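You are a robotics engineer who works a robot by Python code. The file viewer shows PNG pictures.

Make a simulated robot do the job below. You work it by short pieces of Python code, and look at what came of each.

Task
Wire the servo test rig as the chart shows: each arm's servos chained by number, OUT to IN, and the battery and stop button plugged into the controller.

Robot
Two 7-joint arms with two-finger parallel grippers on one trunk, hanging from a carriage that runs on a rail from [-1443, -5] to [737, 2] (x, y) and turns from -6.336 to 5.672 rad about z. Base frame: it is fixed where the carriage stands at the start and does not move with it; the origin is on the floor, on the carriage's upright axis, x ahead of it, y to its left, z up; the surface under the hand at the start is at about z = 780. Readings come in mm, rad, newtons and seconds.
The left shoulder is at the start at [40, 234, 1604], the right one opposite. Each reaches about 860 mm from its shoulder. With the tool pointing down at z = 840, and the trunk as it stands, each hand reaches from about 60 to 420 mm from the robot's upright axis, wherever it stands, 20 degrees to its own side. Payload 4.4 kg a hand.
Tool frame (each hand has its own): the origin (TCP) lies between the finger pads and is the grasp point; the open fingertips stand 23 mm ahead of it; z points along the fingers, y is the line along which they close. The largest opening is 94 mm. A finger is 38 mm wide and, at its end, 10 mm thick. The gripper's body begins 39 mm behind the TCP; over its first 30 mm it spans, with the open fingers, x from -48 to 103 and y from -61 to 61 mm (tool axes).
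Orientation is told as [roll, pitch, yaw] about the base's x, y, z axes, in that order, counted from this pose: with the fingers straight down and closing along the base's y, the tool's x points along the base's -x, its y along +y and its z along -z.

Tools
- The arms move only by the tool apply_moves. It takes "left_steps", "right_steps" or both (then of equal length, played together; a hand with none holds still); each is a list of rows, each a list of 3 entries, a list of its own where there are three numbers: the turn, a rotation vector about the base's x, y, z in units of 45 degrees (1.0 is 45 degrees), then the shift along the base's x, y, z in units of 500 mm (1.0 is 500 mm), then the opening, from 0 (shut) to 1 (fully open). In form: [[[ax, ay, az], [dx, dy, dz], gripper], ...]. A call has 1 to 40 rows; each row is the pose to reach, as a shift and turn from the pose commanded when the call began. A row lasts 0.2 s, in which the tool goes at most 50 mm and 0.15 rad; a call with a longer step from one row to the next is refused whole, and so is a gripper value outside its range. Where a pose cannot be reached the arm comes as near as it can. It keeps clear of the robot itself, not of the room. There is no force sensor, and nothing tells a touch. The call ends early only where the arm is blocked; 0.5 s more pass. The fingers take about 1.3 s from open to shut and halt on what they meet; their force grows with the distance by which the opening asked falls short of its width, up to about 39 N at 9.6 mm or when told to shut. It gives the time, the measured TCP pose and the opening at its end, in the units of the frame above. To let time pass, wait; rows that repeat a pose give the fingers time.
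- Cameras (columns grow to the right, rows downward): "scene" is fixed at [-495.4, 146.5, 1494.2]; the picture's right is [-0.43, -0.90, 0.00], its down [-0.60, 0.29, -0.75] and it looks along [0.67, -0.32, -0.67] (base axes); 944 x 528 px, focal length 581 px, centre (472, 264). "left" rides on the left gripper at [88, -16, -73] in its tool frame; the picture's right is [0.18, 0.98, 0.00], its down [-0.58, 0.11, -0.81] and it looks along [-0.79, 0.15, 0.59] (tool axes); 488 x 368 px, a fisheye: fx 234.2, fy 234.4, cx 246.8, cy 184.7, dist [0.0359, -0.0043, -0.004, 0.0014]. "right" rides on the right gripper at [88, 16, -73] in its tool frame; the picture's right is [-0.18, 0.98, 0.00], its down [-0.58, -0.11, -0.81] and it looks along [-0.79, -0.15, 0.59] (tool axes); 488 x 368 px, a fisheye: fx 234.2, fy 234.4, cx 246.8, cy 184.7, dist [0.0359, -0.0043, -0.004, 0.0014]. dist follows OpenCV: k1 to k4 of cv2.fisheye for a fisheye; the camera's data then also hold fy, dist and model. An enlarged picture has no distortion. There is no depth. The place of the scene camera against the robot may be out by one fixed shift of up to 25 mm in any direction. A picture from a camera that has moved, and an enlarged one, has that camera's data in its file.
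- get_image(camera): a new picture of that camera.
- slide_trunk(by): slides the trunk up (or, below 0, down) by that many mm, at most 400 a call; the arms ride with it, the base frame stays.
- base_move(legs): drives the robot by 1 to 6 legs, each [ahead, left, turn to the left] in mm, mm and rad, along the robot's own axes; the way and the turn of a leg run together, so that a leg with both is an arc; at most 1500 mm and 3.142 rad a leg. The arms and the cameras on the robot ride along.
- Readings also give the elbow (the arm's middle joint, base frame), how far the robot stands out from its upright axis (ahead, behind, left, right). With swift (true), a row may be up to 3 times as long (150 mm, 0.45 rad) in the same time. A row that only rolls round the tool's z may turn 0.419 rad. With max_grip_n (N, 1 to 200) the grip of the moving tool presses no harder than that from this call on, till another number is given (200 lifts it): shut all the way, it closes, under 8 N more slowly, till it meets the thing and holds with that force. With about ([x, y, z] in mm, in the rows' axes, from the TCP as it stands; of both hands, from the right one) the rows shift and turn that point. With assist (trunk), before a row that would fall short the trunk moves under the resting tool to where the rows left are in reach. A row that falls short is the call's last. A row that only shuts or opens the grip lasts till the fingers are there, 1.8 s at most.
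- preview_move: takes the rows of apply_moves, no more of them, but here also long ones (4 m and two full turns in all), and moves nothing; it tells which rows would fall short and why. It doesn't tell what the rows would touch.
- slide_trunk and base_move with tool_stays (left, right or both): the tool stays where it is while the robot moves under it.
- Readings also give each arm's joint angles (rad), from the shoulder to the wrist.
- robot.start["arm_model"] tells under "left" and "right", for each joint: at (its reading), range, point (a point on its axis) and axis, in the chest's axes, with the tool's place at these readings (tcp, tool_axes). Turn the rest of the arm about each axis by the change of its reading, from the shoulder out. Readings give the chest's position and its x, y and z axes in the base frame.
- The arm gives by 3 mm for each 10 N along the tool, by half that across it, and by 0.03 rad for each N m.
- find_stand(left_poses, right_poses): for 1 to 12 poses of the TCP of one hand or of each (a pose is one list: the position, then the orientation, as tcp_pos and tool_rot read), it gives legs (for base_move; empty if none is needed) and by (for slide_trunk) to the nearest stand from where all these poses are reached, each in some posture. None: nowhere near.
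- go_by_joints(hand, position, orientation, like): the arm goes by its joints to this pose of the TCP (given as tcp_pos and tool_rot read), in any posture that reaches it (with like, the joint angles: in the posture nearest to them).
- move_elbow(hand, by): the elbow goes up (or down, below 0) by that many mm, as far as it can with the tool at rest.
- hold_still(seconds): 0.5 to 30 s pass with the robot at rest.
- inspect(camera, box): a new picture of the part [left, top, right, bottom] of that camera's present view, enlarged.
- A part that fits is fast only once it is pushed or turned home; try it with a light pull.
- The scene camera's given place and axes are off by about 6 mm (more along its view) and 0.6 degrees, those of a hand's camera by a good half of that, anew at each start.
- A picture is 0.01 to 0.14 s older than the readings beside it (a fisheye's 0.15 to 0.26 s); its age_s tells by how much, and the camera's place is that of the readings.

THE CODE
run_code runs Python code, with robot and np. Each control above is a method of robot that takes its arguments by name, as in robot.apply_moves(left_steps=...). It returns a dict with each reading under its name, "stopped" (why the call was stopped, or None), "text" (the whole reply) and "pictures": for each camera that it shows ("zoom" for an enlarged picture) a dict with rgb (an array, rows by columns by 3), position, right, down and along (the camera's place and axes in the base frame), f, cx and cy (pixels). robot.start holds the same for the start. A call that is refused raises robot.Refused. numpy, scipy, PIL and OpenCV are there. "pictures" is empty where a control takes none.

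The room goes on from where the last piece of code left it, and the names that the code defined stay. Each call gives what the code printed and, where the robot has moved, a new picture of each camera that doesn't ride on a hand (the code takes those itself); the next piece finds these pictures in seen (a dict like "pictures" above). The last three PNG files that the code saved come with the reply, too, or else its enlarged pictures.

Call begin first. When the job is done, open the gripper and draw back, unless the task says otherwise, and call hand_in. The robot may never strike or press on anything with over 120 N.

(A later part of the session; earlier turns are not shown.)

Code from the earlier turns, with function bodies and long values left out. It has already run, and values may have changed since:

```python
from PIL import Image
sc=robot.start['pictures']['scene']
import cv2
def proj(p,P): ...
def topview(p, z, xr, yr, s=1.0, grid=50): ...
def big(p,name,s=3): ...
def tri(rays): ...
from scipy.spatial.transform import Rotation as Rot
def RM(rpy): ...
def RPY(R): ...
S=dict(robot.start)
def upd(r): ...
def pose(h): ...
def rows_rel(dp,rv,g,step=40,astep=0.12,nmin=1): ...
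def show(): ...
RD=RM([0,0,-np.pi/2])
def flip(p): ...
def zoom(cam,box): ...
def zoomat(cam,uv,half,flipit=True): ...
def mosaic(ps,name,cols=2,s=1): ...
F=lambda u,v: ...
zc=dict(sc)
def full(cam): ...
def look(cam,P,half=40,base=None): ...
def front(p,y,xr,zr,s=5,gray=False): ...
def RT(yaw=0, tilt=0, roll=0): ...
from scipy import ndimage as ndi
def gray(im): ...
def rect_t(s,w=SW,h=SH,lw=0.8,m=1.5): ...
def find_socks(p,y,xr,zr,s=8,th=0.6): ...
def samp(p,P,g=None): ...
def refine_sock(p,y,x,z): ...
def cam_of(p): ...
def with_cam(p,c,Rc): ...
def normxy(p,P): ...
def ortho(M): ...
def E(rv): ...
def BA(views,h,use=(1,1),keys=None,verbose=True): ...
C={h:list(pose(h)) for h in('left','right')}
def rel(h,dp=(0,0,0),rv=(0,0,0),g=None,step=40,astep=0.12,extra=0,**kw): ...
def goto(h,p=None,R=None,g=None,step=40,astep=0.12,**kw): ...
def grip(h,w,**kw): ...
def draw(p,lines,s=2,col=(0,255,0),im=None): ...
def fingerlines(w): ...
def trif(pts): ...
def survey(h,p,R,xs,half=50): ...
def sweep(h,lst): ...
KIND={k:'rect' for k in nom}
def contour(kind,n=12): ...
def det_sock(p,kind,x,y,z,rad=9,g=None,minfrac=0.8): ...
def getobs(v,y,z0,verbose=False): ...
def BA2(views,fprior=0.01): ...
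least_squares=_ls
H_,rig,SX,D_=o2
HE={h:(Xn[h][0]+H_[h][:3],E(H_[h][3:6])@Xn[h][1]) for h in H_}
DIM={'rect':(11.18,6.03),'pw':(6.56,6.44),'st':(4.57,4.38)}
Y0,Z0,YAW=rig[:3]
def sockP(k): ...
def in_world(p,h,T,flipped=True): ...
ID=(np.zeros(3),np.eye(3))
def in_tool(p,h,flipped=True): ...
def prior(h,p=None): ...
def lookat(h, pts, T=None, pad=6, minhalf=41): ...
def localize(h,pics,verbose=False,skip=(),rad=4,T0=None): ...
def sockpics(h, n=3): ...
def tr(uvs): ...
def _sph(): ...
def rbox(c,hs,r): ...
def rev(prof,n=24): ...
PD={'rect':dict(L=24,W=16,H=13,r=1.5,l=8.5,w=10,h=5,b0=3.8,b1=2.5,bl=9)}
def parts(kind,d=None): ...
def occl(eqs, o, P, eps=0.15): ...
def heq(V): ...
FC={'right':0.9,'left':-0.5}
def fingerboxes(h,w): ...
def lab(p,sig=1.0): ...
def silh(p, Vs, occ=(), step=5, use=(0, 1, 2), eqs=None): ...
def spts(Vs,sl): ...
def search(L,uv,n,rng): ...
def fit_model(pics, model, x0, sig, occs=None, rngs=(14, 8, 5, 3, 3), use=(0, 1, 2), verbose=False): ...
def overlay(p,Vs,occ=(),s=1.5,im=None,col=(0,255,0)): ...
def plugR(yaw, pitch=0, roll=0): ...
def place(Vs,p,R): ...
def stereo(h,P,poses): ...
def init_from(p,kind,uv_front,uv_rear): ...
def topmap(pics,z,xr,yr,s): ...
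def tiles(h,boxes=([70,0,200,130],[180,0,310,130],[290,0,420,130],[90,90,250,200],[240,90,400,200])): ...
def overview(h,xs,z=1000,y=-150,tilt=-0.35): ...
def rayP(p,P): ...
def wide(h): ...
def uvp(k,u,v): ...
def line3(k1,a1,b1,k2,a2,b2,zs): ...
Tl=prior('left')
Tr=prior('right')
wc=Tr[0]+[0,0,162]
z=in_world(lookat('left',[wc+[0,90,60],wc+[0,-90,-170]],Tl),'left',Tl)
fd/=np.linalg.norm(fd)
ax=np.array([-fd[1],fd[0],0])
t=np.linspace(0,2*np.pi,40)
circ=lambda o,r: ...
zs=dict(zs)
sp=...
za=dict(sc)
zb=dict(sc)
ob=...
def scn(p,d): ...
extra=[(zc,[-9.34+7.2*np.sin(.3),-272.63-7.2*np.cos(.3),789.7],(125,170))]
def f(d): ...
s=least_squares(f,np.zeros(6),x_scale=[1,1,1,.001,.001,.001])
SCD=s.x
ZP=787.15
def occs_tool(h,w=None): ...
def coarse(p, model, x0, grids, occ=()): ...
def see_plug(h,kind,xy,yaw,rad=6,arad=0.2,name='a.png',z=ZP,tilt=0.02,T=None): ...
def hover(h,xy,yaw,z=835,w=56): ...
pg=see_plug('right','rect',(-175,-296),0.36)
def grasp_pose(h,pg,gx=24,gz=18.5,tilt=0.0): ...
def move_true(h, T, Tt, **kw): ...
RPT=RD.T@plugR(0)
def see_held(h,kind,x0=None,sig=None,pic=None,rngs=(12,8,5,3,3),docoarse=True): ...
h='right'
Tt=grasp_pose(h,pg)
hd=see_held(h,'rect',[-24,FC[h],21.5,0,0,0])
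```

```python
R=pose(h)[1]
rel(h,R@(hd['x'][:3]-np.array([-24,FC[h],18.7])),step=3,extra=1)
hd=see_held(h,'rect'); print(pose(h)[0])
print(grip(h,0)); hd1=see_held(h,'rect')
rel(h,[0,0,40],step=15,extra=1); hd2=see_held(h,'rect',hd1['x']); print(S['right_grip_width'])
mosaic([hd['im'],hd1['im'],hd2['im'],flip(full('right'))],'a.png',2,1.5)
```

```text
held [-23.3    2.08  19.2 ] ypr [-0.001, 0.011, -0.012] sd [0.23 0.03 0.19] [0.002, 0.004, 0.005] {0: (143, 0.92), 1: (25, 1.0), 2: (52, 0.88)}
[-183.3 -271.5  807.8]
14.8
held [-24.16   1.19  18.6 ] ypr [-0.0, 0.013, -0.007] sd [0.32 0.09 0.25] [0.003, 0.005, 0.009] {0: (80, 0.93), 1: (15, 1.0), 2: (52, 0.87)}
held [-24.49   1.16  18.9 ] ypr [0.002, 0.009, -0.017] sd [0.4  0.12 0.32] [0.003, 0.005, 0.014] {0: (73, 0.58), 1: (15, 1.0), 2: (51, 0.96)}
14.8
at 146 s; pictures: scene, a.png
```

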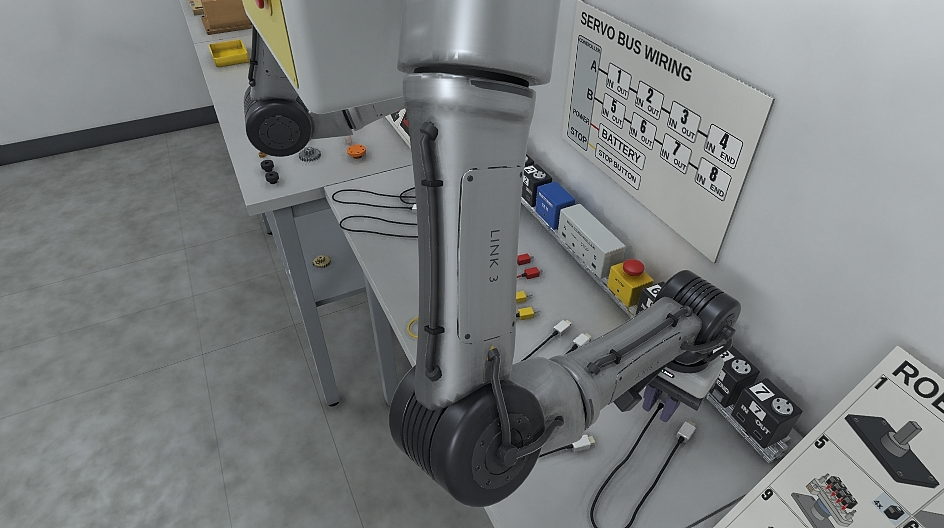

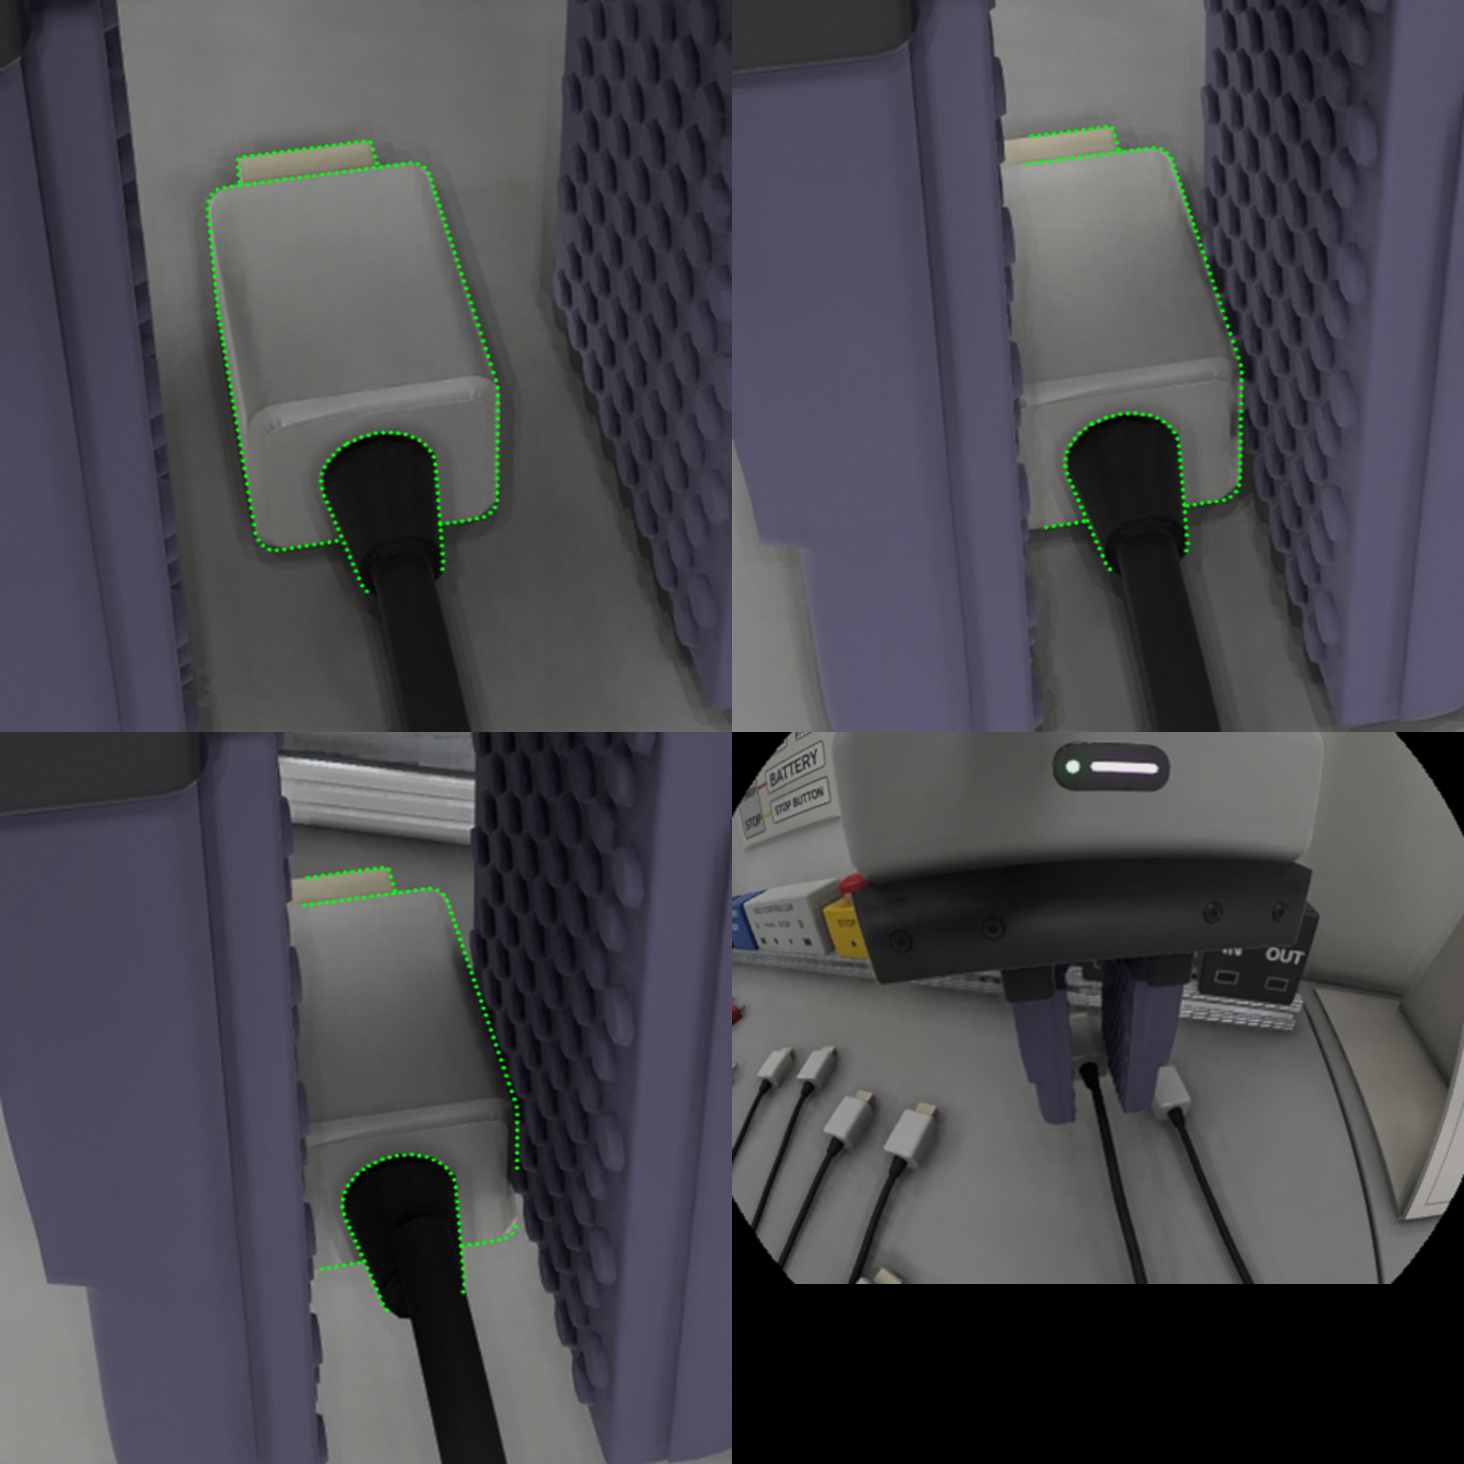

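```python
def held_T(x): return np.array(x[:3]),RPT@Rot.from_euler('ZYX',x[3:6]).as_matrix()
PIN={}  # inserted plugs: socket -> kind
def plug_in(k): return sockP(k),plugR(YAW)
def world_occ(h,T,held=None):
    occ=[heq(V@T[1].T+T[0]) for V in fingerboxes(h,S[h+'_grip_width']-0.6)]
    if held is not None:
        p,R=held_T(held['x']); occ+=[heq(V@T[1].T+T[0]) for V in place(parts(held['kind'])[:2],p,R)]
    for k in PIN:
        if abs(SX[k]-T[0][0])<220: occ+=[heq(V) for V in place([rbox([-12,0,0],[13,8.7,7],1),parts('rect')[2]],*plug_in(k))]
    return occ
def loc2(h,pics,held=None,T0=None,verbose=True,sp=0.8):
    T0=T0 or prior(h,pics[0]); d=np.zeros(6); gs=[np.log(gray(z['rgb'])+10) for z in pics]
    for rng in (2.2,1.2,0.7,0.5):
        T=(T0[0]+d[:3],E(d[3:])@T0[1]); occ=world_occ(h,T,held); obs=[]; cnt={}
        for z,g in zip(pics,gs):
            w=in_world(z,h,T); o=np.array(w['position']); H_,W_=g.shape
            for k in SX:
                if k in PIN: continue
                c=sockP(k); uv=proj(w,c)
                if not(-50<uv[0]<W_+50 and -50<uv[1]<H_+50): continue
                P2,N2=contour(KIND[k],16); P=c+np.c_[P2[:,0],0*P2[:,0],P2[:,1]]; N=np.c_[N2[:,0],0*N2[:,0],N2[:,1]]
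                ok=np.ones(len(P),bool)
                for sgn in(-1,1):
                    Q=P+sgn*N*(rng*0.5+0.3); uv=proj(w,Q); ok&=(uv>3).all(1)&(uv[:,0]<W_-3)&(uv[:,1]<H_-3)
                    for q in occ: ok&=~occl(q,o,Q+[0,0.3,0])
                if ok.sum()<8: continue
                P,N=P[ok],N[ok]; t=np.arange(-rng-.3,rng+.31,0.04)
                pr=samp(w,P[:,None]+N[:,None]*t[None,:,None],g); gr=ndi.gaussian_filter1d(pr,3,axis=1,order=1,mode='nearest')/0.04
                gr[:,:6]=0; gr[:,-6:]=0; i=(np.minimum(gr,2.0)*np.exp(-(t/(1.5*rng))**2)+1e-3*gr).argmax(1); r=np.arange(len(i))
                win=(abs(t[None]-t[i][:,None])<0.3); mx=(gr*win).max(1,keepdims=True); ww=np.clip(gr-0.6*mx,0,None)*win
                e=(ww*t).sum(1)/(ww.sum(1)+1e-9); good=mx[:,0]>0.8
                if good.sum()<8: continue
                Q=(P+N*e[:,None])[good]; vq=(Q-o)@cam_of(w)[1]
                obs.append((k,P[good],N[good],vq,ok.sum())); 
        if not obs: break
        def res(d):
            w=in_world(pics[0],h,(T0[0]+d[:3],E(d[3:])@T0[1])); o,Rc=cam_of(w); out=[]
            for k,P,N,vq,_ in obs:
                D=vq@Rc.T; Q=o+D*((P[:,1]-o[1])/D[:,1])[:,None]; out.append(((Q-P)*N).sum(1))
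            return np.concatenate(out)
        sig=np.r_[[sp]*3,[0.0013]*3]; r0=res(d); J=np.stack([(res(d+np.eye(6)[j]*sig[j]*0.01)-r0)/0.01 for j in range(6)],1); dx=np.zeros(6)
        for it in range(12):
            r=r0+J@dx; wt=1/(1+(r/max(0.12,rng/(1+it*0.7)))**2)**2/0.2**2
            A=J.T@(J*wt[:,None])+np.eye(6); dx=-np.linalg.solve(A,J.T@(wt*r0)+d/sig)
        d=d+dx*sig
    T=(T0[0]+d[:3],E(d[3:])@T0[1]); info={}
    if obs:
        r=res(d); i=0
        for k,P,N,vq,n in obs: a=info.get(k,(0,0)); info[k]=(a[0]+int((abs(r[i:i+len(P)])<0.15).sum()),a[1]+int(n)); i+=len(P)
        sd=np.sqrt(np.diag(np.linalg.inv(A)))*sig
    else: sd=np.full(6,sp)
    if verbose: print('loc',info,'T',T[0],'corr',d[:3],d[3:]*1000,'sd',sd[:3])
    return T,info,sd
def sock_lines(ks=None):
    L=[]
    for k in ks or SX:
        w,hh=DIM[KIND[k]]; t=np.linspace(0,2*np.pi,25)
        o=np.array([[1,1],[-1,1],[-1,-1],[1,-1],[1,1]])*[w/2,hh/2] if KIND[k]=='rect' else np.c_[np.cos(t),np.sin(t)]*w/2
        L.append(sockP(k)+np.c_[o[:,0],0*o[:,0],o[:,1]])
    return L
def side_pics(h,k,n=2):
    # zooms on free sockets that show beside the fingers
    T=pose(h); occ=world_occ(h,T); o=T[0]+T[1]@HE[h][0]; vis=[]
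    for j in SX:
        if j in PIN or j==k or abs(SX[j]-o[0])>150: continue
        Q=sockP(j)+np.array([[5,.3,2],[-5,.3,2],[5,.3,-2],[-5,.3,-2]])
        if not any(occl(q,o,Q).any() for q in occ): vis.append(j)
    out=[]
    for sg in(1,-1):
        js=sorted([j for j in vis if sg*(SX[j]-SX[k])>0],key=lambda j:abs(SX[j]-SX[k]))[:n]
        js=[j for j in js if abs(SX[j]-SX[js[0]])<45]
        if js: out.append(lookat(h,[sockP(j) for j in js],pad=14))
    return out
def ins_pose(k,held,gap,dx=0,dz=0):
    # tool pose with the plug's tip 'gap' mm before the face (negative: inside)
    p,R=held_T(held['x']); Rp=plugR(YAW); Rt=Rp@R.T; l=PD[held['kind']]['l']
    return sockP(k)-Rp[:,0]*(l+gap)+np.array([dx,0,dz])-Rt@p,Rt
def plug_err(k,held,T):
    p,R=held_T(held['x']); l=PD[held['kind']]['l']; Rw=T[1]@R; tip=T[0]+T[1]@p+Rw[:,0]*l
    return tip-sockP(k),Rot.from_matrix(Rw@plugR(YAW).T).as_rotvec()
def wait(s=0.8): return upd(robot.hold_still(seconds=s))
def measure(h,k,held,sides=True):
    pic=lookat(h,[[-45,0,14],[5,0,22]],ID,pad=4); pics=[pic]+(side_pics(h,k) if sides else [])
    T,info,sd=loc2(h,pics,held); e,a=plug_err(k,held,T); print('   tip-socket',e,'ang',a*1000)
    ims=[draw(in_world(z,h,T),sock_lines([j for j in SX if j not in PIN and abs(SX[j]-SX[k])<160]),1) for z in pics]
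    p,R=held_T(held['x']); ims[0]=overlay(in_tool(pic,h),place(parts(held['kind']),p,R),occs_tool(h),1,ims[0],(255,0,0))
    return dict(T=T,e=e,a=a,info=info,ims=ims,pic=pic,sd=sd)
held=dict(hd1); held['x']=np.r_[-24.3,1.17,18.75,0,0.011,0]
k='8i'; Tt=ins_pose(k,held,10,dx=3)
goto(h,Tt[0]+[0,15,8],Tt[1],step=25); goto(h,Tt[0],Tt[1],step=10); wait()
m=measure(h,k,held); mosaic(m['ims']+[flip(full(h))],'a.png',2,1.5)
```

```text
loc {'8i': (28, 32), '5i': (48, 48), '5o': (48, 48), '7i': (48, 48), '7o': (44, 48)} T [-169.62 -317.04  839.26] corr [ 0.15  0.   -0.35] [0.36 0.57 0.97] sd [0.08 0.08 0.08]
   tip-socket [ 2.54 10.24 -0.32] ang [ 1.46 -1.91 -2.15]
at 149 s; pictures: scene, a.png
```

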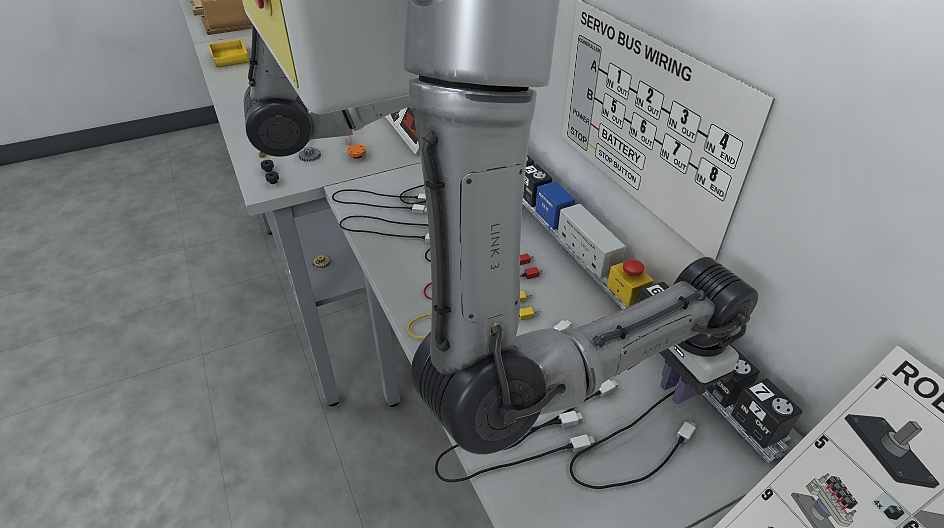

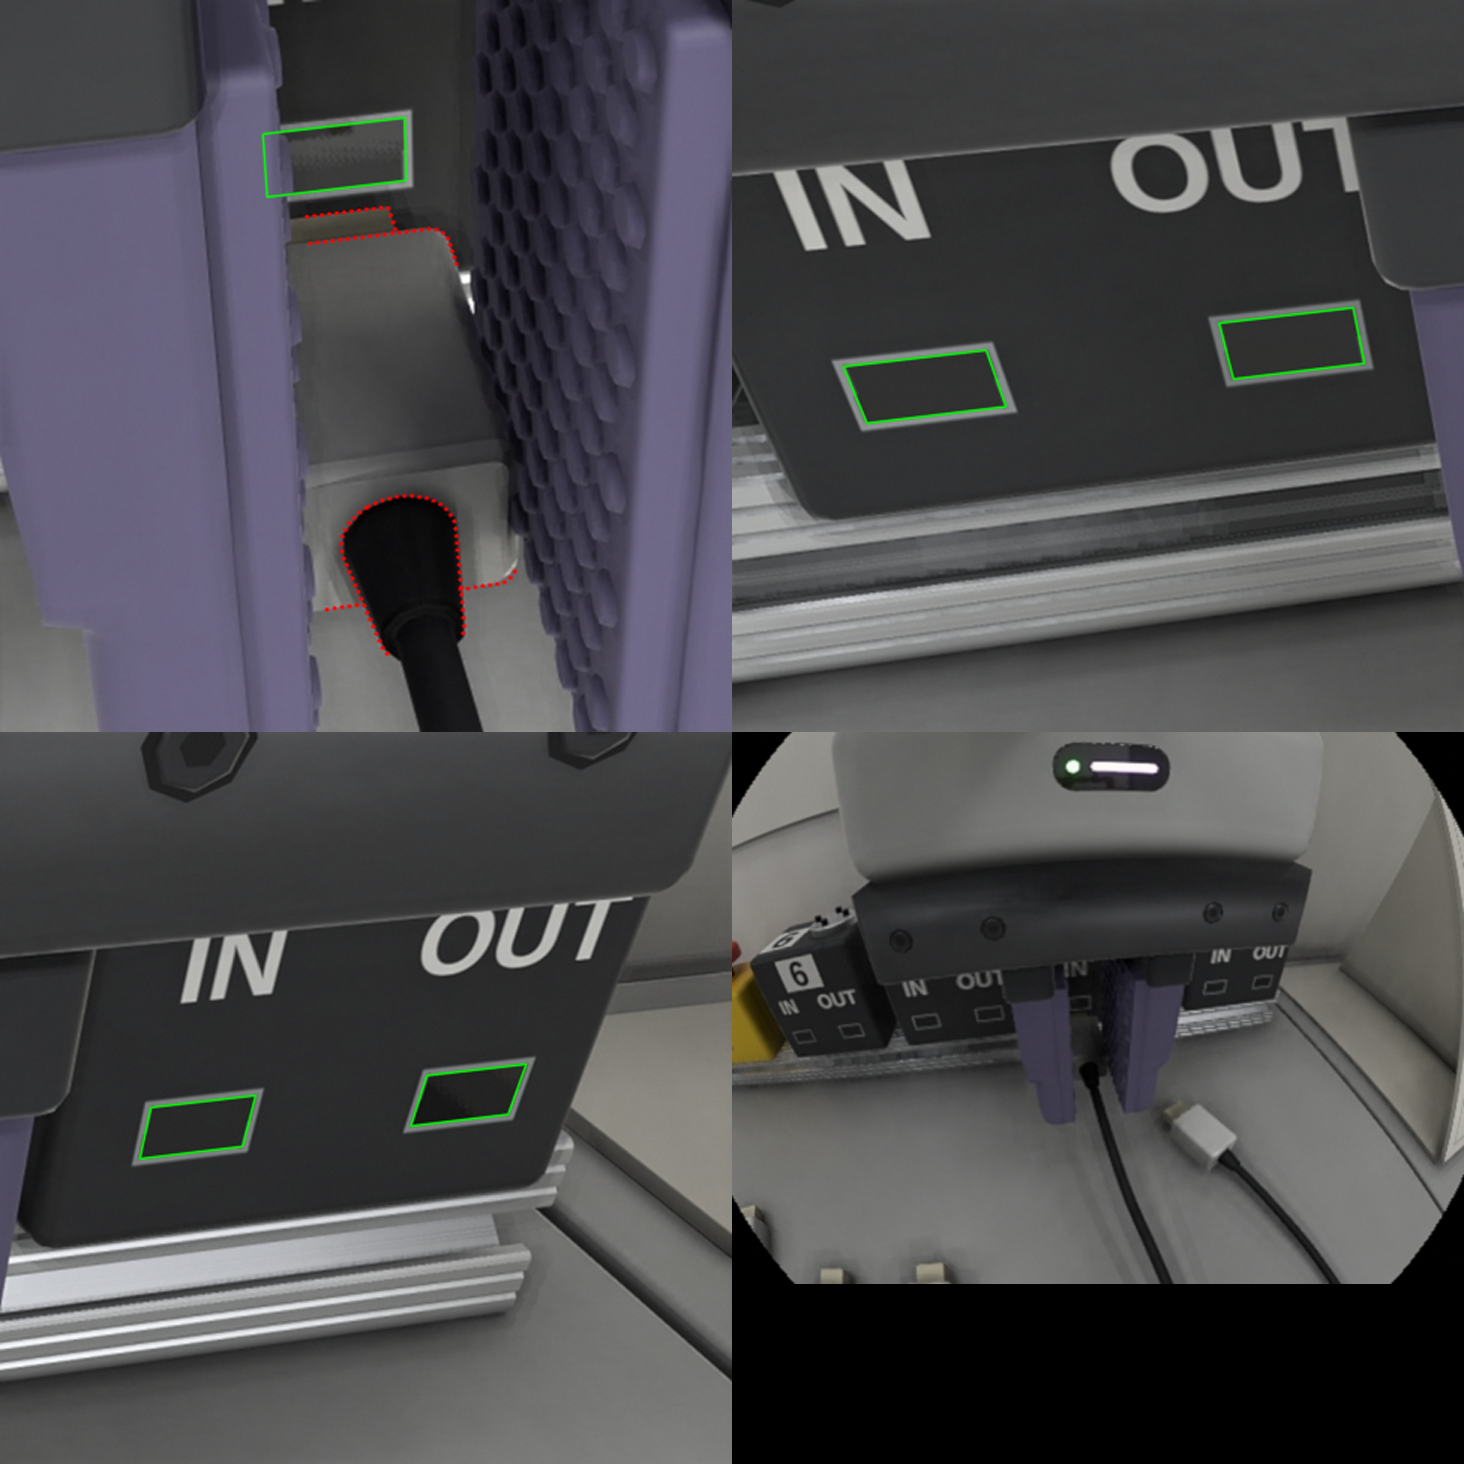

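```python
def scene_look(P,half=30):
    uv=proj(scn(sc,SCD),P); p=zoom('scene',[uv[0]-half*1.78,uv[1]-half,uv[0]+half*1.78,uv[1]+half])[0]; return scn(p,SCD)
def align(h,k,held,m,gap,tol=0.2,n=3,ws=0.8):
    for i in range(n):
        d=np.array([0,gap,0])-m['e']
        if i>0 and abs(d[0])<tol and abs(d[2])<tol and abs(d[1])<0.6: break
        rel(h,d,step=4); wait(ws); m=measure(h,k,held)
    return m
m=align(h,k,held,m,2.0)
zs=scene_look(sockP(k)+[0,10,0],44); p,R=held_T(held['x'])
im=overlay(zs,place(parts('rect'),m['T'][0]+m['T'][1]@p,m['T'][1]@R),[heq(V@m['T'][1].T+m['T'][0]) for V in fingerboxes(h,15)],1.5,None,(255,0,0))
Image.fromarray(draw(zs,sock_lines(),1.5,im=im)).save('b.png'); mosaic(m['ims'][:1],'a.png',1,1.5)
```

```text
loc {'8i': (10, 10), '5i': (46, 48), '5o': (45, 48), '7i': (46, 48), '7o': (44, 48)} T [-172.25 -325.54  839.94] corr [0.17 0.51 0.43] [ 0.35 -0.02  0.47] sd [0.08 0.07 0.07]
   tip-socket [-0.06  1.74  0.37] ang [ 1.34 -2.47 -1.41]
loc {'8i': (10, 10), '5i': (44, 48), '5o': (44, 48), '7i': (46, 48), '7o': (44, 48)} T [-172.25 -325.6   839.81] corr [0.11 0.32 0.2 ] [ 0.33 -0.46  0.18] sd [0.08 0.07 0.07]
   tip-socket [-0.08  1.64  0.3 ] ang [-0.63 -2.05 -1.78]
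loc {'8i': (9, 10), '5i': (44, 48), '5o': (44, 48), '7i': (48, 48), '7o': (44, 48)} T [-172.05 -325.21  839.71] corr [0.29 0.3  0.13] [0.37 0.2  0.8 ] sd [0.08 0.08 0.07]
   tip-socket [0.03 2.01 0.24] ang [-2.04 -0.52 -3.58]
at 153 s; pictures: scene, b.png, a.png
```

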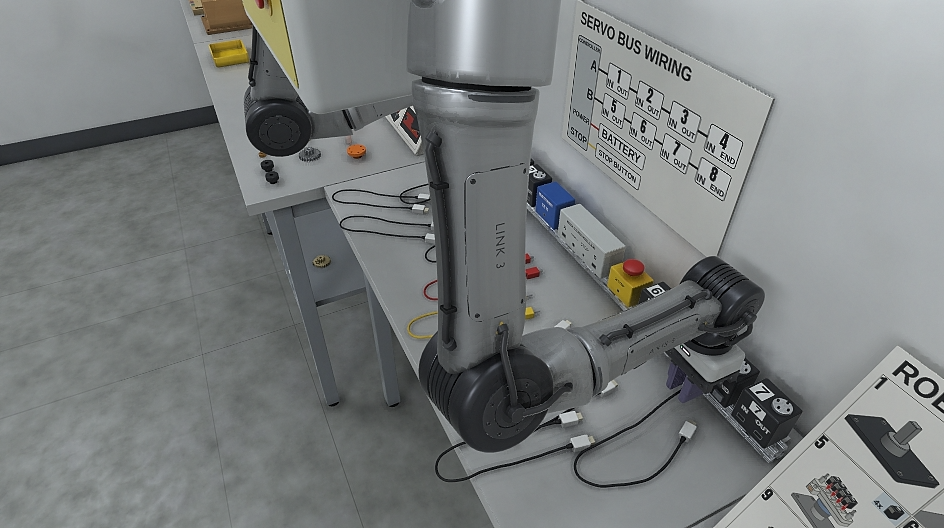

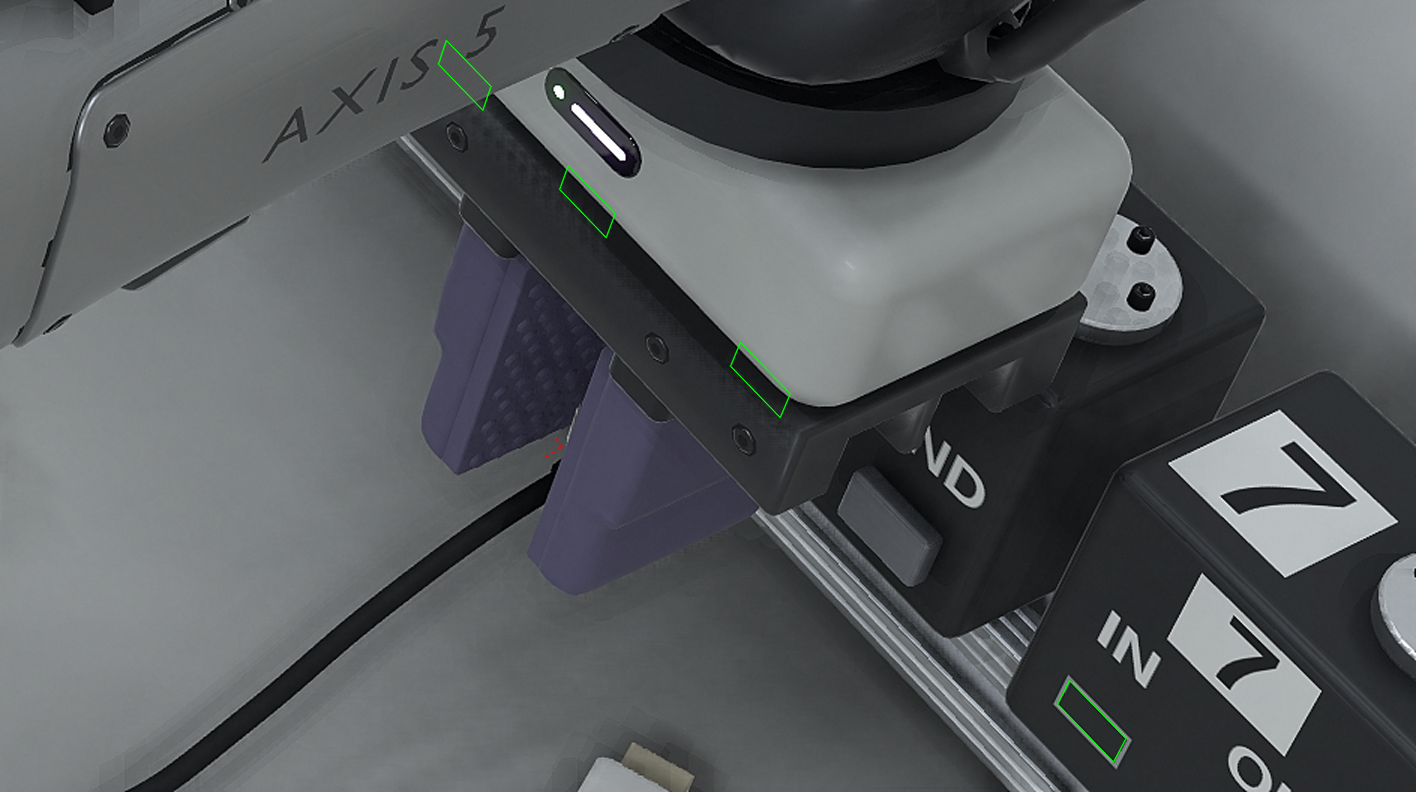

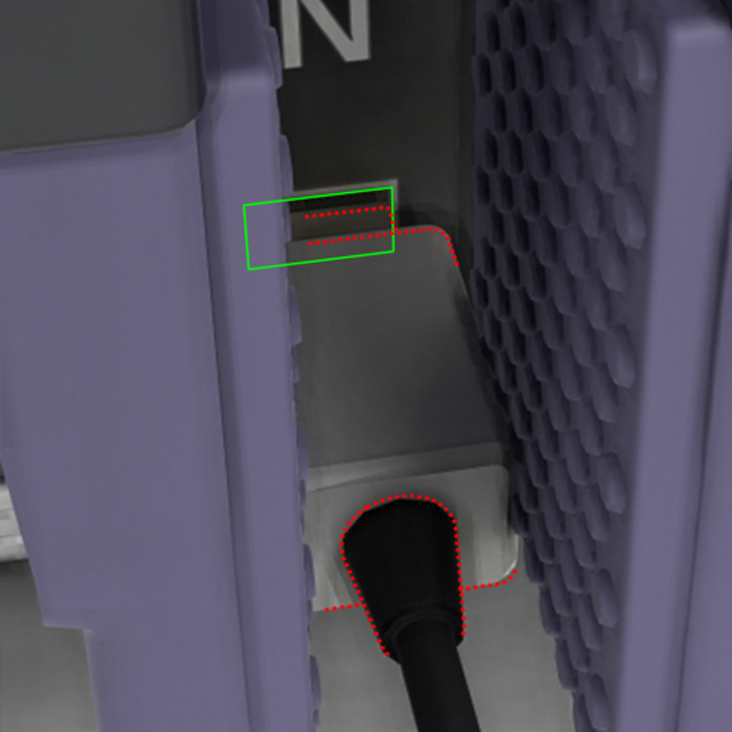

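```python
def refit(h,held,m=None):
    hd=see_held(h,held['kind'],held['x'],[0.3,0.15,0.3,.004,.02,.004],pic=m['pic'] if m else None,rngs=(6,4,3,3),docoarse=False); return hd
held=refit(h,held,m); print(plug_err(k,held,m['T']))
ims=[]
for st in (4,3,2):
    rel(h,[0,-st,-0.1 if st==4 else 0],step=1.5); wait(0.6); m=measure(h,k,held); hd=refit(h,held,m); ims.append(m['ims'][0]); print('cmd-true',C[h][0]-m['T'][0])
mosaic(ims,'a.png',3)
```

```text
held [-24.42   1.13  18.44] ypr [0.0, -0.013, -0.001] sd [0.19 0.06 0.16] [0.002, 0.003, 0.004] {0: (79, 0.59), 1: (16, 0.81), 2: (52, 1.0)}
(array([0.  , 1.9 , 0.72]), array([-0.03,  0.  , -0.  ]))
loc {'5i': (44, 48), '5o': (44, 48), '7i': (46, 48), '7o': (44, 48)} T [-172.09 -326.81  839.89] corr [-0.4  -0.07 -0.18] [ 0.35 -0.77 -0.04] sd [0.08 0.07 0.07]
   tip-socket [0.   0.36 0.79] ang [-22.43  -0.86  -2.82]
held [-24.42   1.14  18.36] ypr [0.0, -0.017, -0.001] sd [0.19 0.06 0.15] [0.002, 0.003, 0.004] {0: (79, 0.62), 1: (16, 0.88), 2: (52, 1.0)}
cmd-true [ 0.47 -2.08 -0.8 ]
loc {'5i': (47, 48), '5o': (44, 48), '7i': (46, 48), '7o': (44, 48)} T [-171.83 -328.59  839.87] corr [-0.12 -0.12 -0.33] [ 0.36 -0.37  0.32] sd [0.08 0.07 0.07]
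   tip-socket [ 0.24 -1.41  0.75] ang [-21.94  -0.12  -2.93]
held [-24.46   1.14  18.31] ypr [0.001, -0.021, -0.001] sd [0.19 0.06 0.15] [0.002, 0.004, 0.004] {0: (79, 0.63), 1: (16, 0.19), 2: (52, 1.0)}
cmd-true [ 0.22 -3.3  -0.78]
loc {'5i': (45, 48), '5o': (44, 48), '7i': (48, 48), '7o': (44, 48)} T [-171.92 -329.59  839.95] corr [-0.56 -0.1  -0.12] [0.36 0.13 0.57] sd [0.08 0.07 0.07]
   tip-socket [ 0.24 -2.36  0.75] ang [-19.42  -1.74  -0.96]
held [-24.47   1.15  18.31] ypr [0.001, -0.022, -0.001] sd [0.19 0.06 0.15] [0.002, 0.004, 0.004] {0: (79, 0.61), 1: (16, 0.06), 2: (52, 1.0)}
cmd-true [ 0.31 -4.3  -0.86]
at 157 s; pictures: scene, a.png
```

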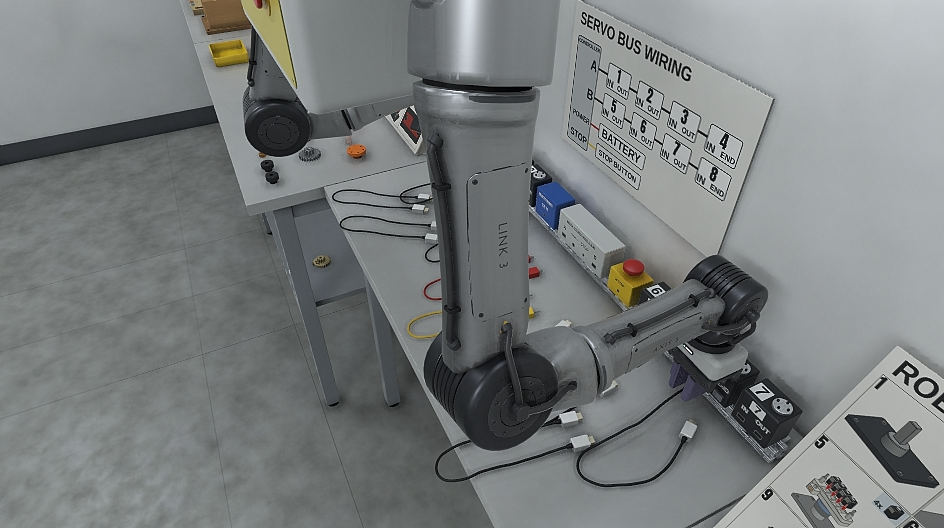

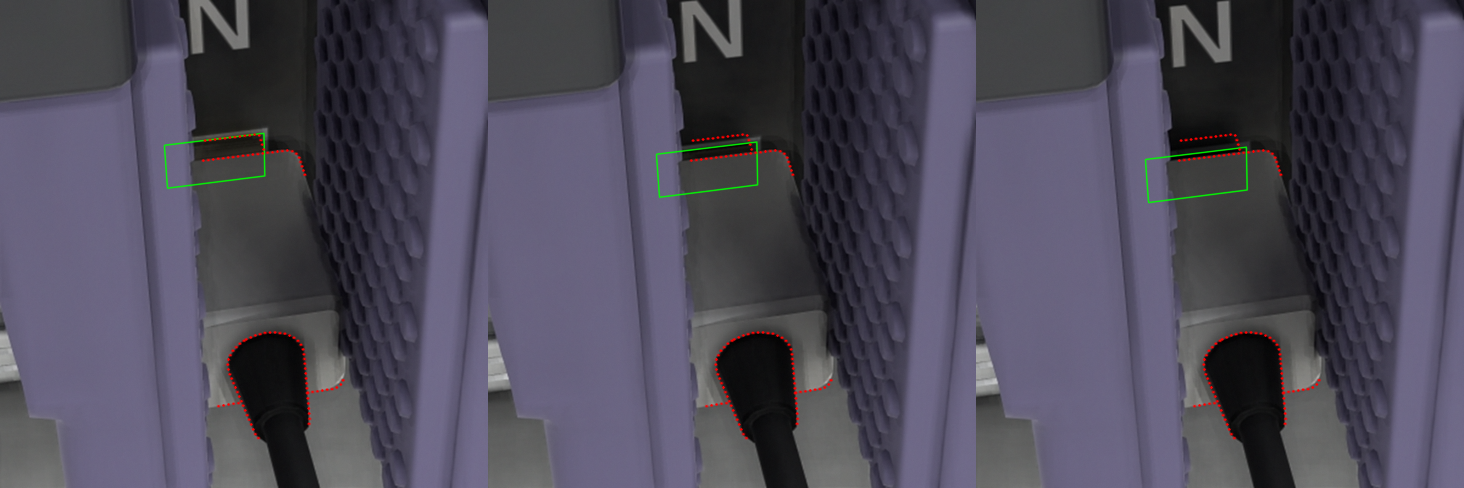

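```python
held=hd; ims=[]
for d in ([0,0,-0.8],[0,0,-0.6]):
    rel(h,d,step=1.5); wait(0.8); m=measure(h,k,held); hd=refit(h,held,m); ims.append(m['ims'][0]); print('cmd-true',C[h][0]-m['T'][0],1000*Rot.from_matrix(m['T'][1]@C[h][1].T).as_rotvec())
mosaic(ims,'a.png',3,1.5)
```

```text
loc {'5i': (45, 48), '5o': (44, 48), '7i': (48, 48), '7o': (44, 48)} T [-171.92 -329.6   839.94] corr [-0.56 -0.06 -0.13] [0.36 0.15 0.6 ] sd [0.08 0.07 0.07]
   tip-socket [ 0.26 -2.42  0.94] ang [-28.38  -1.35  -0.44]
held [-24.46   1.15  18.28] ypr [0.001, -0.024, -0.001] sd [0.19 0.06 0.15] [0.002, 0.004, 0.004] {0: (80, 0.6), 1: (16, 0.06), 2: (52, 1.0)}
cmd-true [ 0.31 -4.28 -1.65] [ 4.57 -2.28 -1.06]
loc {'5i': (46, 48), '5o': (44, 48), '7i': (48, 48), '7o': (44, 48)} T [-171.88 -329.67  839.82] corr [-0.06 -0.32 -0.14] [ 0.36 -0.13  0.52] sd [0.08 0.07 0.07]
   tip-socket [ 0.27 -2.55  0.91] ang [-31.37  -0.59  -0.97]
held [-24.46   1.15  18.28] ypr [0.001, -0.024, -0.001] sd [0.19 0.06 0.15] [0.002, 0.004, 0.004] {0: (80, 0.61), 1: (17, 0.06), 2: (52, 1.0)}
cmd-true [ 0.27 -4.21 -2.13] [ 1.58 -1.54 -1.61]
at 159 s; pictures: scene
```

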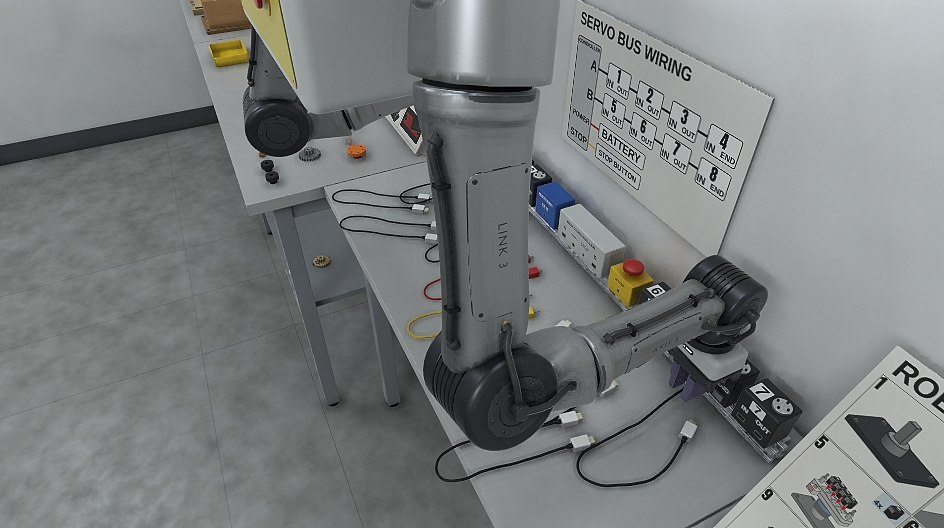

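```python
def step(d,ws=0.6):
    global m
    rel(h,d,step=1.5); wait(ws); m=measure(h,k,held); print('   cmd-true',C[h][0]-m['T'][0],1000*Rot.from_matrix(m['T'][1]@C[h][1].T).as_rotvec())
held=hd
for d in ([0,2,0],[0,2,0],[0,2,0],[0,2,0],[0,3,0],[0,3,0],[0,-1,0],[0,-1,0],[0,-1,0],[0,-1,0]): print(d); step(d)
held=refit(h,held,m); mosaic([m['ims'][0],held['im']],'a.png',2,1.5)
```

```text
[0, 2, 0]
loc {'5i': (48, 48), '5o': (44, 48), '7i': (48, 48), '7o': (44, 48)} T [-171.98 -329.57  839.72] corr [-0.4  -0.02 -0.51] [0.39 0.09 0.43] sd [0.08 0.07 0.07]
   tip-socket [ 0.22 -2.51  0.99] ang [-37.21  -1.29   0.13]
   cmd-true [ 0.36 -2.31 -2.03] [-2.34 -2.43 -0.47]
[0, 2, 0]
loc {'5i': (48, 48), '5o': (44, 48), '7i': (48, 48), '7o': (44, 48)} T [-171.96 -329.53  839.71] corr [-0.42  0.02 -0.53] [0.4  0.05 0.38] sd [0.08 0.07 0.07]
   tip-socket [ 0.23 -2.49  1.03] ang [-38.63  -1.21  -0.18]
   cmd-true [ 0.35 -0.35 -2.03] [-3.76 -2.36 -0.79]
[0, 2, 0]
loc {'5i': (48, 48), '5o': (44, 48), '7i': (48, 48), '7o': (44, 48)} T [-171.89 -329.52  839.66] corr [-0.36 -0.09 -0.3 ] [0.38 1.12 1.28] sd [0.08 0.07 0.07]
   tip-socket [ 0.25 -2.5   1.01] ang [-39.96  -0.29  -1.31]
   cmd-true [ 0.27  1.64 -1.97] [-5.1  -1.45 -1.93]
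[0, 2, 0]
loc {'5i': (47, 48), '5o': (44, 48), '7i': (48, 48), '7o': (44, 48)} T [-171.84 -329.48  839.59] corr [-0.12  0.12 -0.42] [ 0.39 -0.46  0.17] sd [0.08 0.07 0.07]
   tip-socket [ 0.27 -2.5   1.  ] ang [-41.93   0.22  -1.86]
   cmd-true [ 0.23  3.6  -1.9 ] [-7.06 -0.96 -2.48]
[0, 3, 0]
loc {'8i': (15, 17), '5i': (48, 48), '5o': (48, 48), '7i': (48, 48), '7o': (44, 48)} T [-171.64 -323.18  837.94] corr [-0.31 -0.11  0.04] [ 0.32 -0.28  0.35] sd [0.08 0.07 0.07]
   tip-socket [ 0.5   3.94 -0.89] ang [-34.14  -0.73  -1.56]
   cmd-true [ 0.03  0.3  -0.25] [ 0.72 -1.9  -2.18]
[0, 3, 0]
loc {'8i': (22, 26), '5i': (48, 48), '5o': (48, 48), '7i': (48, 48), '7o': (44, 48)} T [-171.7  -320.39  836.71] corr [ 0.34  0.4  -1.31] [0.5  0.23 0.89] sd [0.08 0.07 0.07]
   tip-socket [ 0.46  6.72 -2.11] ang [-34.49  -0.86  -0.8 ]
   cmd-true [0.09 0.51 0.98] [ 0.38 -2.02 -1.41]
[0, -1, 0]
loc {'8i': (14, 18), '5i': (47, 48), '5o': (48, 48), '7i': (48, 48), '7o': (41, 48)} T [-171.15 -321.72  836.77] corr [ 0.67 -0.16 -0.67] [ 0.36 -0.8   0.28] sd [0.08 0.08 0.07]
   tip-socket [ 1.01  5.4  -2.06] ang [-33.94  -1.44  -1.45]
   cmd-true [-0.47  0.84  0.92] [ 0.92 -2.61 -2.05]
[0, -1, 0]
loc {'8i': (14, 18), '5i': (48, 48), '5o': (47, 48), '7i': (48, 48), '7o': (44, 48)} T [-171.59 -322.63  836.66] corr [-1.09  0.41 -1.1 ] [ 0.43 -0.15  0.34] sd [0.08 0.07 0.07]
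   tip-socket [ 0.56  4.49 -2.17] ang [-34.23  -1.05  -1.23]
   cmd-true [-0.02  0.74  1.03] [ 0.64 -2.22 -1.84]
[0, -1, 0]
loc {'8i': (13, 17), '5i': (47, 48), '5o': (46, 48), '7i': (48, 48), '7o': (43, 48)} T [-172.05 -323.5   836.67] corr [-0.32 -0.64 -0.17] [ 0.31 -0.38  0.46] sd [0.08 0.07 0.07]
   tip-socket [ 0.08  3.62 -2.17] ang [-33.98  -0.83  -1.6 ]
   cmd-true [0.44 0.62 1.02] [ 0.89 -2.   -2.22]
[0, -1, 0]
loc {'8i': (14, 18), '5i': (48, 48), '5o': (48, 48), '7i': (48, 48), '7o': (43, 48)} T [-171.6  -324.85  836.63] corr [-0.54  0.1  -0.59] [ 0.35 -0.71  0.09] sd [0.08 0.07 0.07]
   tip-socket [ 0.55  2.28 -2.22] ang [-33.41  -1.22  -1.52]
   cmd-true [-0.01  0.97  1.06] [ 1.46 -2.39 -2.13]
held [-24.41   1.13  18.25] ypr [-0.001, -0.023, -0.001] sd [0.19 0.06 0.15] [0.002, 0.004, 0.004] {0: (80, 0.64), 1: (17, 0.24), 2: (52, 1.0)}
at 171 s; pictures: scene, a.png
```

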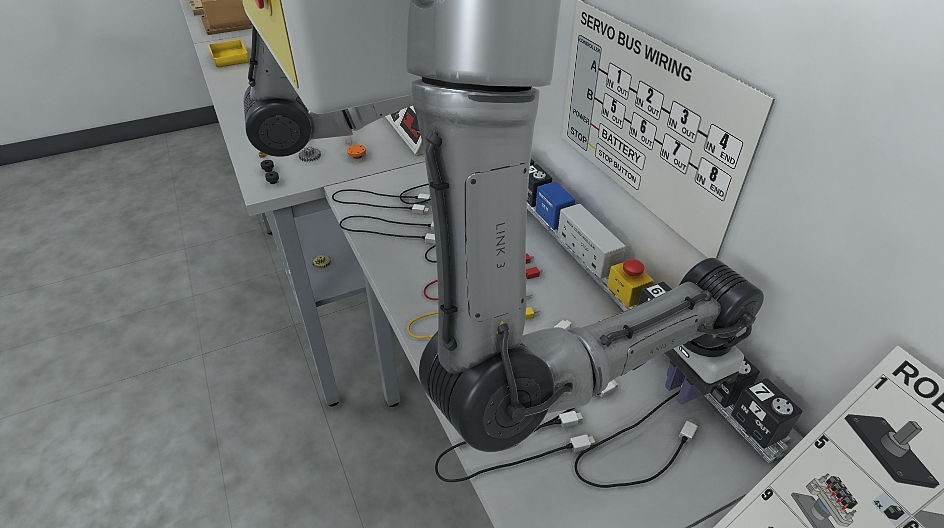

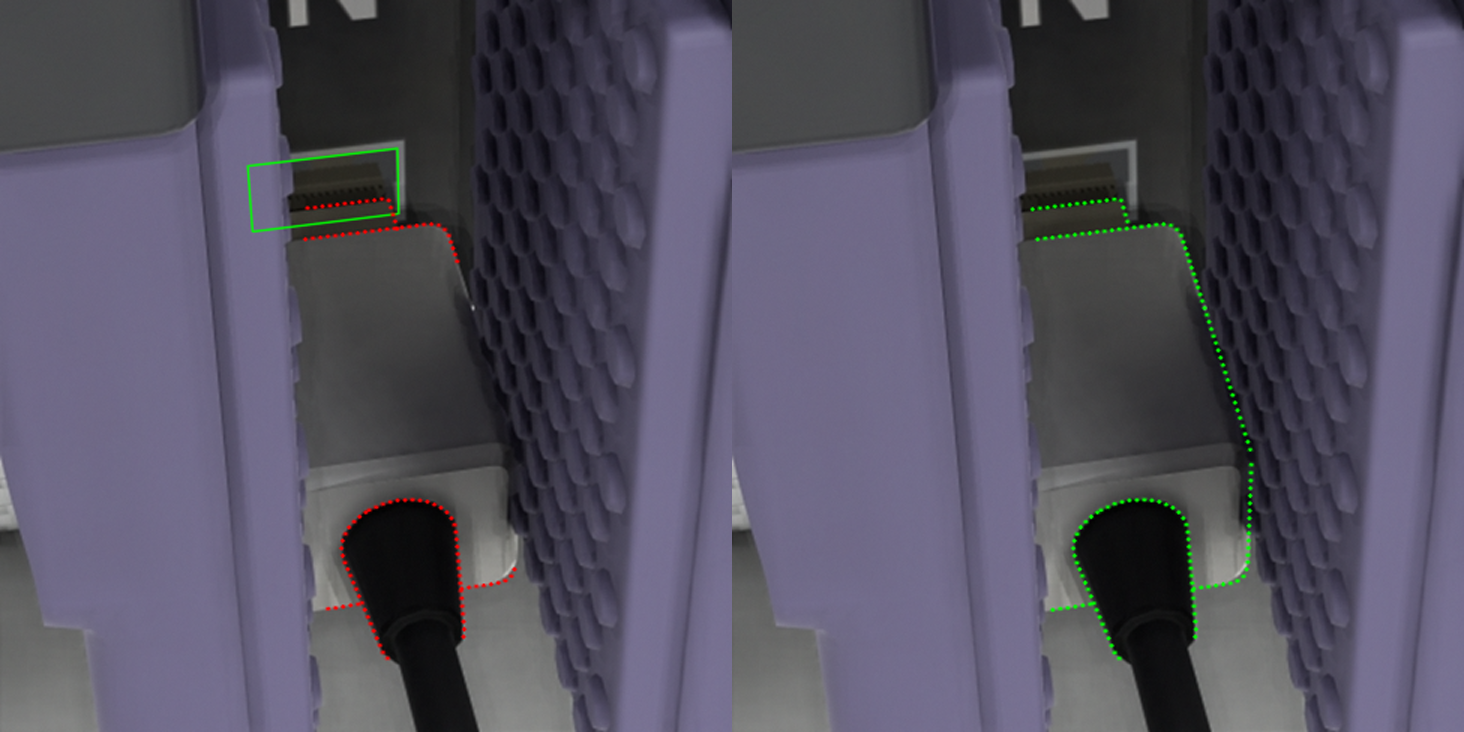

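```python
step([-0.5,1.5,1.8]); held=refit(h,held,m)
path=[([250,-270,930],RT(-0.6,0.2)),([100,-285,925],RT(-np.pi/2+0.12,0.3)),([-20,-295,915],RT(-np.pi/2+0.12,0.3))]
for p_,R_ in path:
    pv=robot.preview_move(left_steps=rows_rel(np.array(p_)-C['left'][0],Rot.from_matrix(R_@C['left'][1].T).as_rotvec(),0.6))['text']; print(pv)
    if 'every row' not in pv: break
    goto('left',p_,R_,g=0.6)
wait(); show()
zl=lookat('left',[sockP(k)+[0,10,0]]); Tl,_,_=loc2('left',[zl,lookat('left',[sockP('5o'),sockP('5i')],pad=10)]); wl=in_world(zl,'left',Tl)
m=measure(h,k,held); p,R=held_T(held['x'])
im=overlay(wl,place(parts('rect'),m['T'][0]+m['T'][1]@p,m['T'][1]@R),[heq(V@m['T'][1].T+m['T'][0]) for V in fingerboxes(h,15)],2,None,(255,0,0))
Image.fromarray(draw(wl,sock_lines(),2,im=im)).save('a.png'); big(flip(full('left')),'b.png',2)
```

```text
loc {'8i': (13, 15), '5i': (48, 48), '5o': (44, 48), '7i': (48, 48), '7o': (44, 48)} T [-172.02 -323.04  838.31] corr [-0.5  -0.34 -0.55] [ 0.37 -0.1   0.55] sd [0.08 0.07 0.07]
   tip-socket [ 0.1   4.14 -0.52] ang [-32.44  -0.84  -2.73]
   cmd-true [-0.1   0.66  1.17] [ 1.42 -2.12 -1.92]
held [-24.35   1.12  18.26] ypr [-0.002, -0.019, -0.002] sd [0.19 0.06 0.15] [0.002, 0.004, 0.004] {0: (81, 0.59), 1: (16, 0.88), 2: (52, 1.0)}
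every row is in reach
every row is in reach
every row is in reach
t 178.5
left_tcp_pos [-20.7, -295.8, 915.8]
left_tool_rot [0.005, -0.301, -3.02]
left_grip_width 55.8
left_joint angles [0.126, -0.157, -0.963, 1.543, 0.155, -1.478, -0.492]
left_elbow [291.5, -100.1, 1039.0]
right_tcp_pos [-171.1, -323.0, 838.6]
right_tool_rot [0.002, -0.011, -1.571]
right_grip_width 14.8
right_joint angles [-0.222, 0.262, -0.012, 1.763, 0.253, -1.52, 0.086]
right_elbow [-190.2, 3.6, 1042.7]
robot x, y, heading [143.7, 0.1, -1.545]
stands out [364.0, 94.0, 300.0, 392.0]
chest position [137.5, 1.3, 1403.8]
trunk travel left (down, up) [-541.0, 229.0]
loc {'5i': (49, 96), '5o': (30, 96), '8i': (1, 48), '6o': (46, 48)} T [ -20.52 -294.98  914.93] corr [-0.43  0.87 -0.03] [ 0.24 -1.18 -2.07] sd [0.3  0.25 0.31]
loc {'8i': (13, 15), '5i': (48, 48), '5o': (45, 48), '7i': (48, 48), '7o': (44, 48)} T [-172.03 -323.14  838.37] corr [-0.62 -0.34 -0.5 ] [ 0.35 -0.04  0.57] sd [0.08 0.07 0.07]
   tip-socket [ 0.07  4.1  -0.51] ang [-28.65  -0.66  -4.02]
code16:14: RuntimeWarning: invalid value encountered in cast
  cv2.polylines(im,[np.round(uv*16).astype(np.int32)],False,col,1,cv2.LINE_AA,4)
at 178 s; pictures: scene, a.png, b.png
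```

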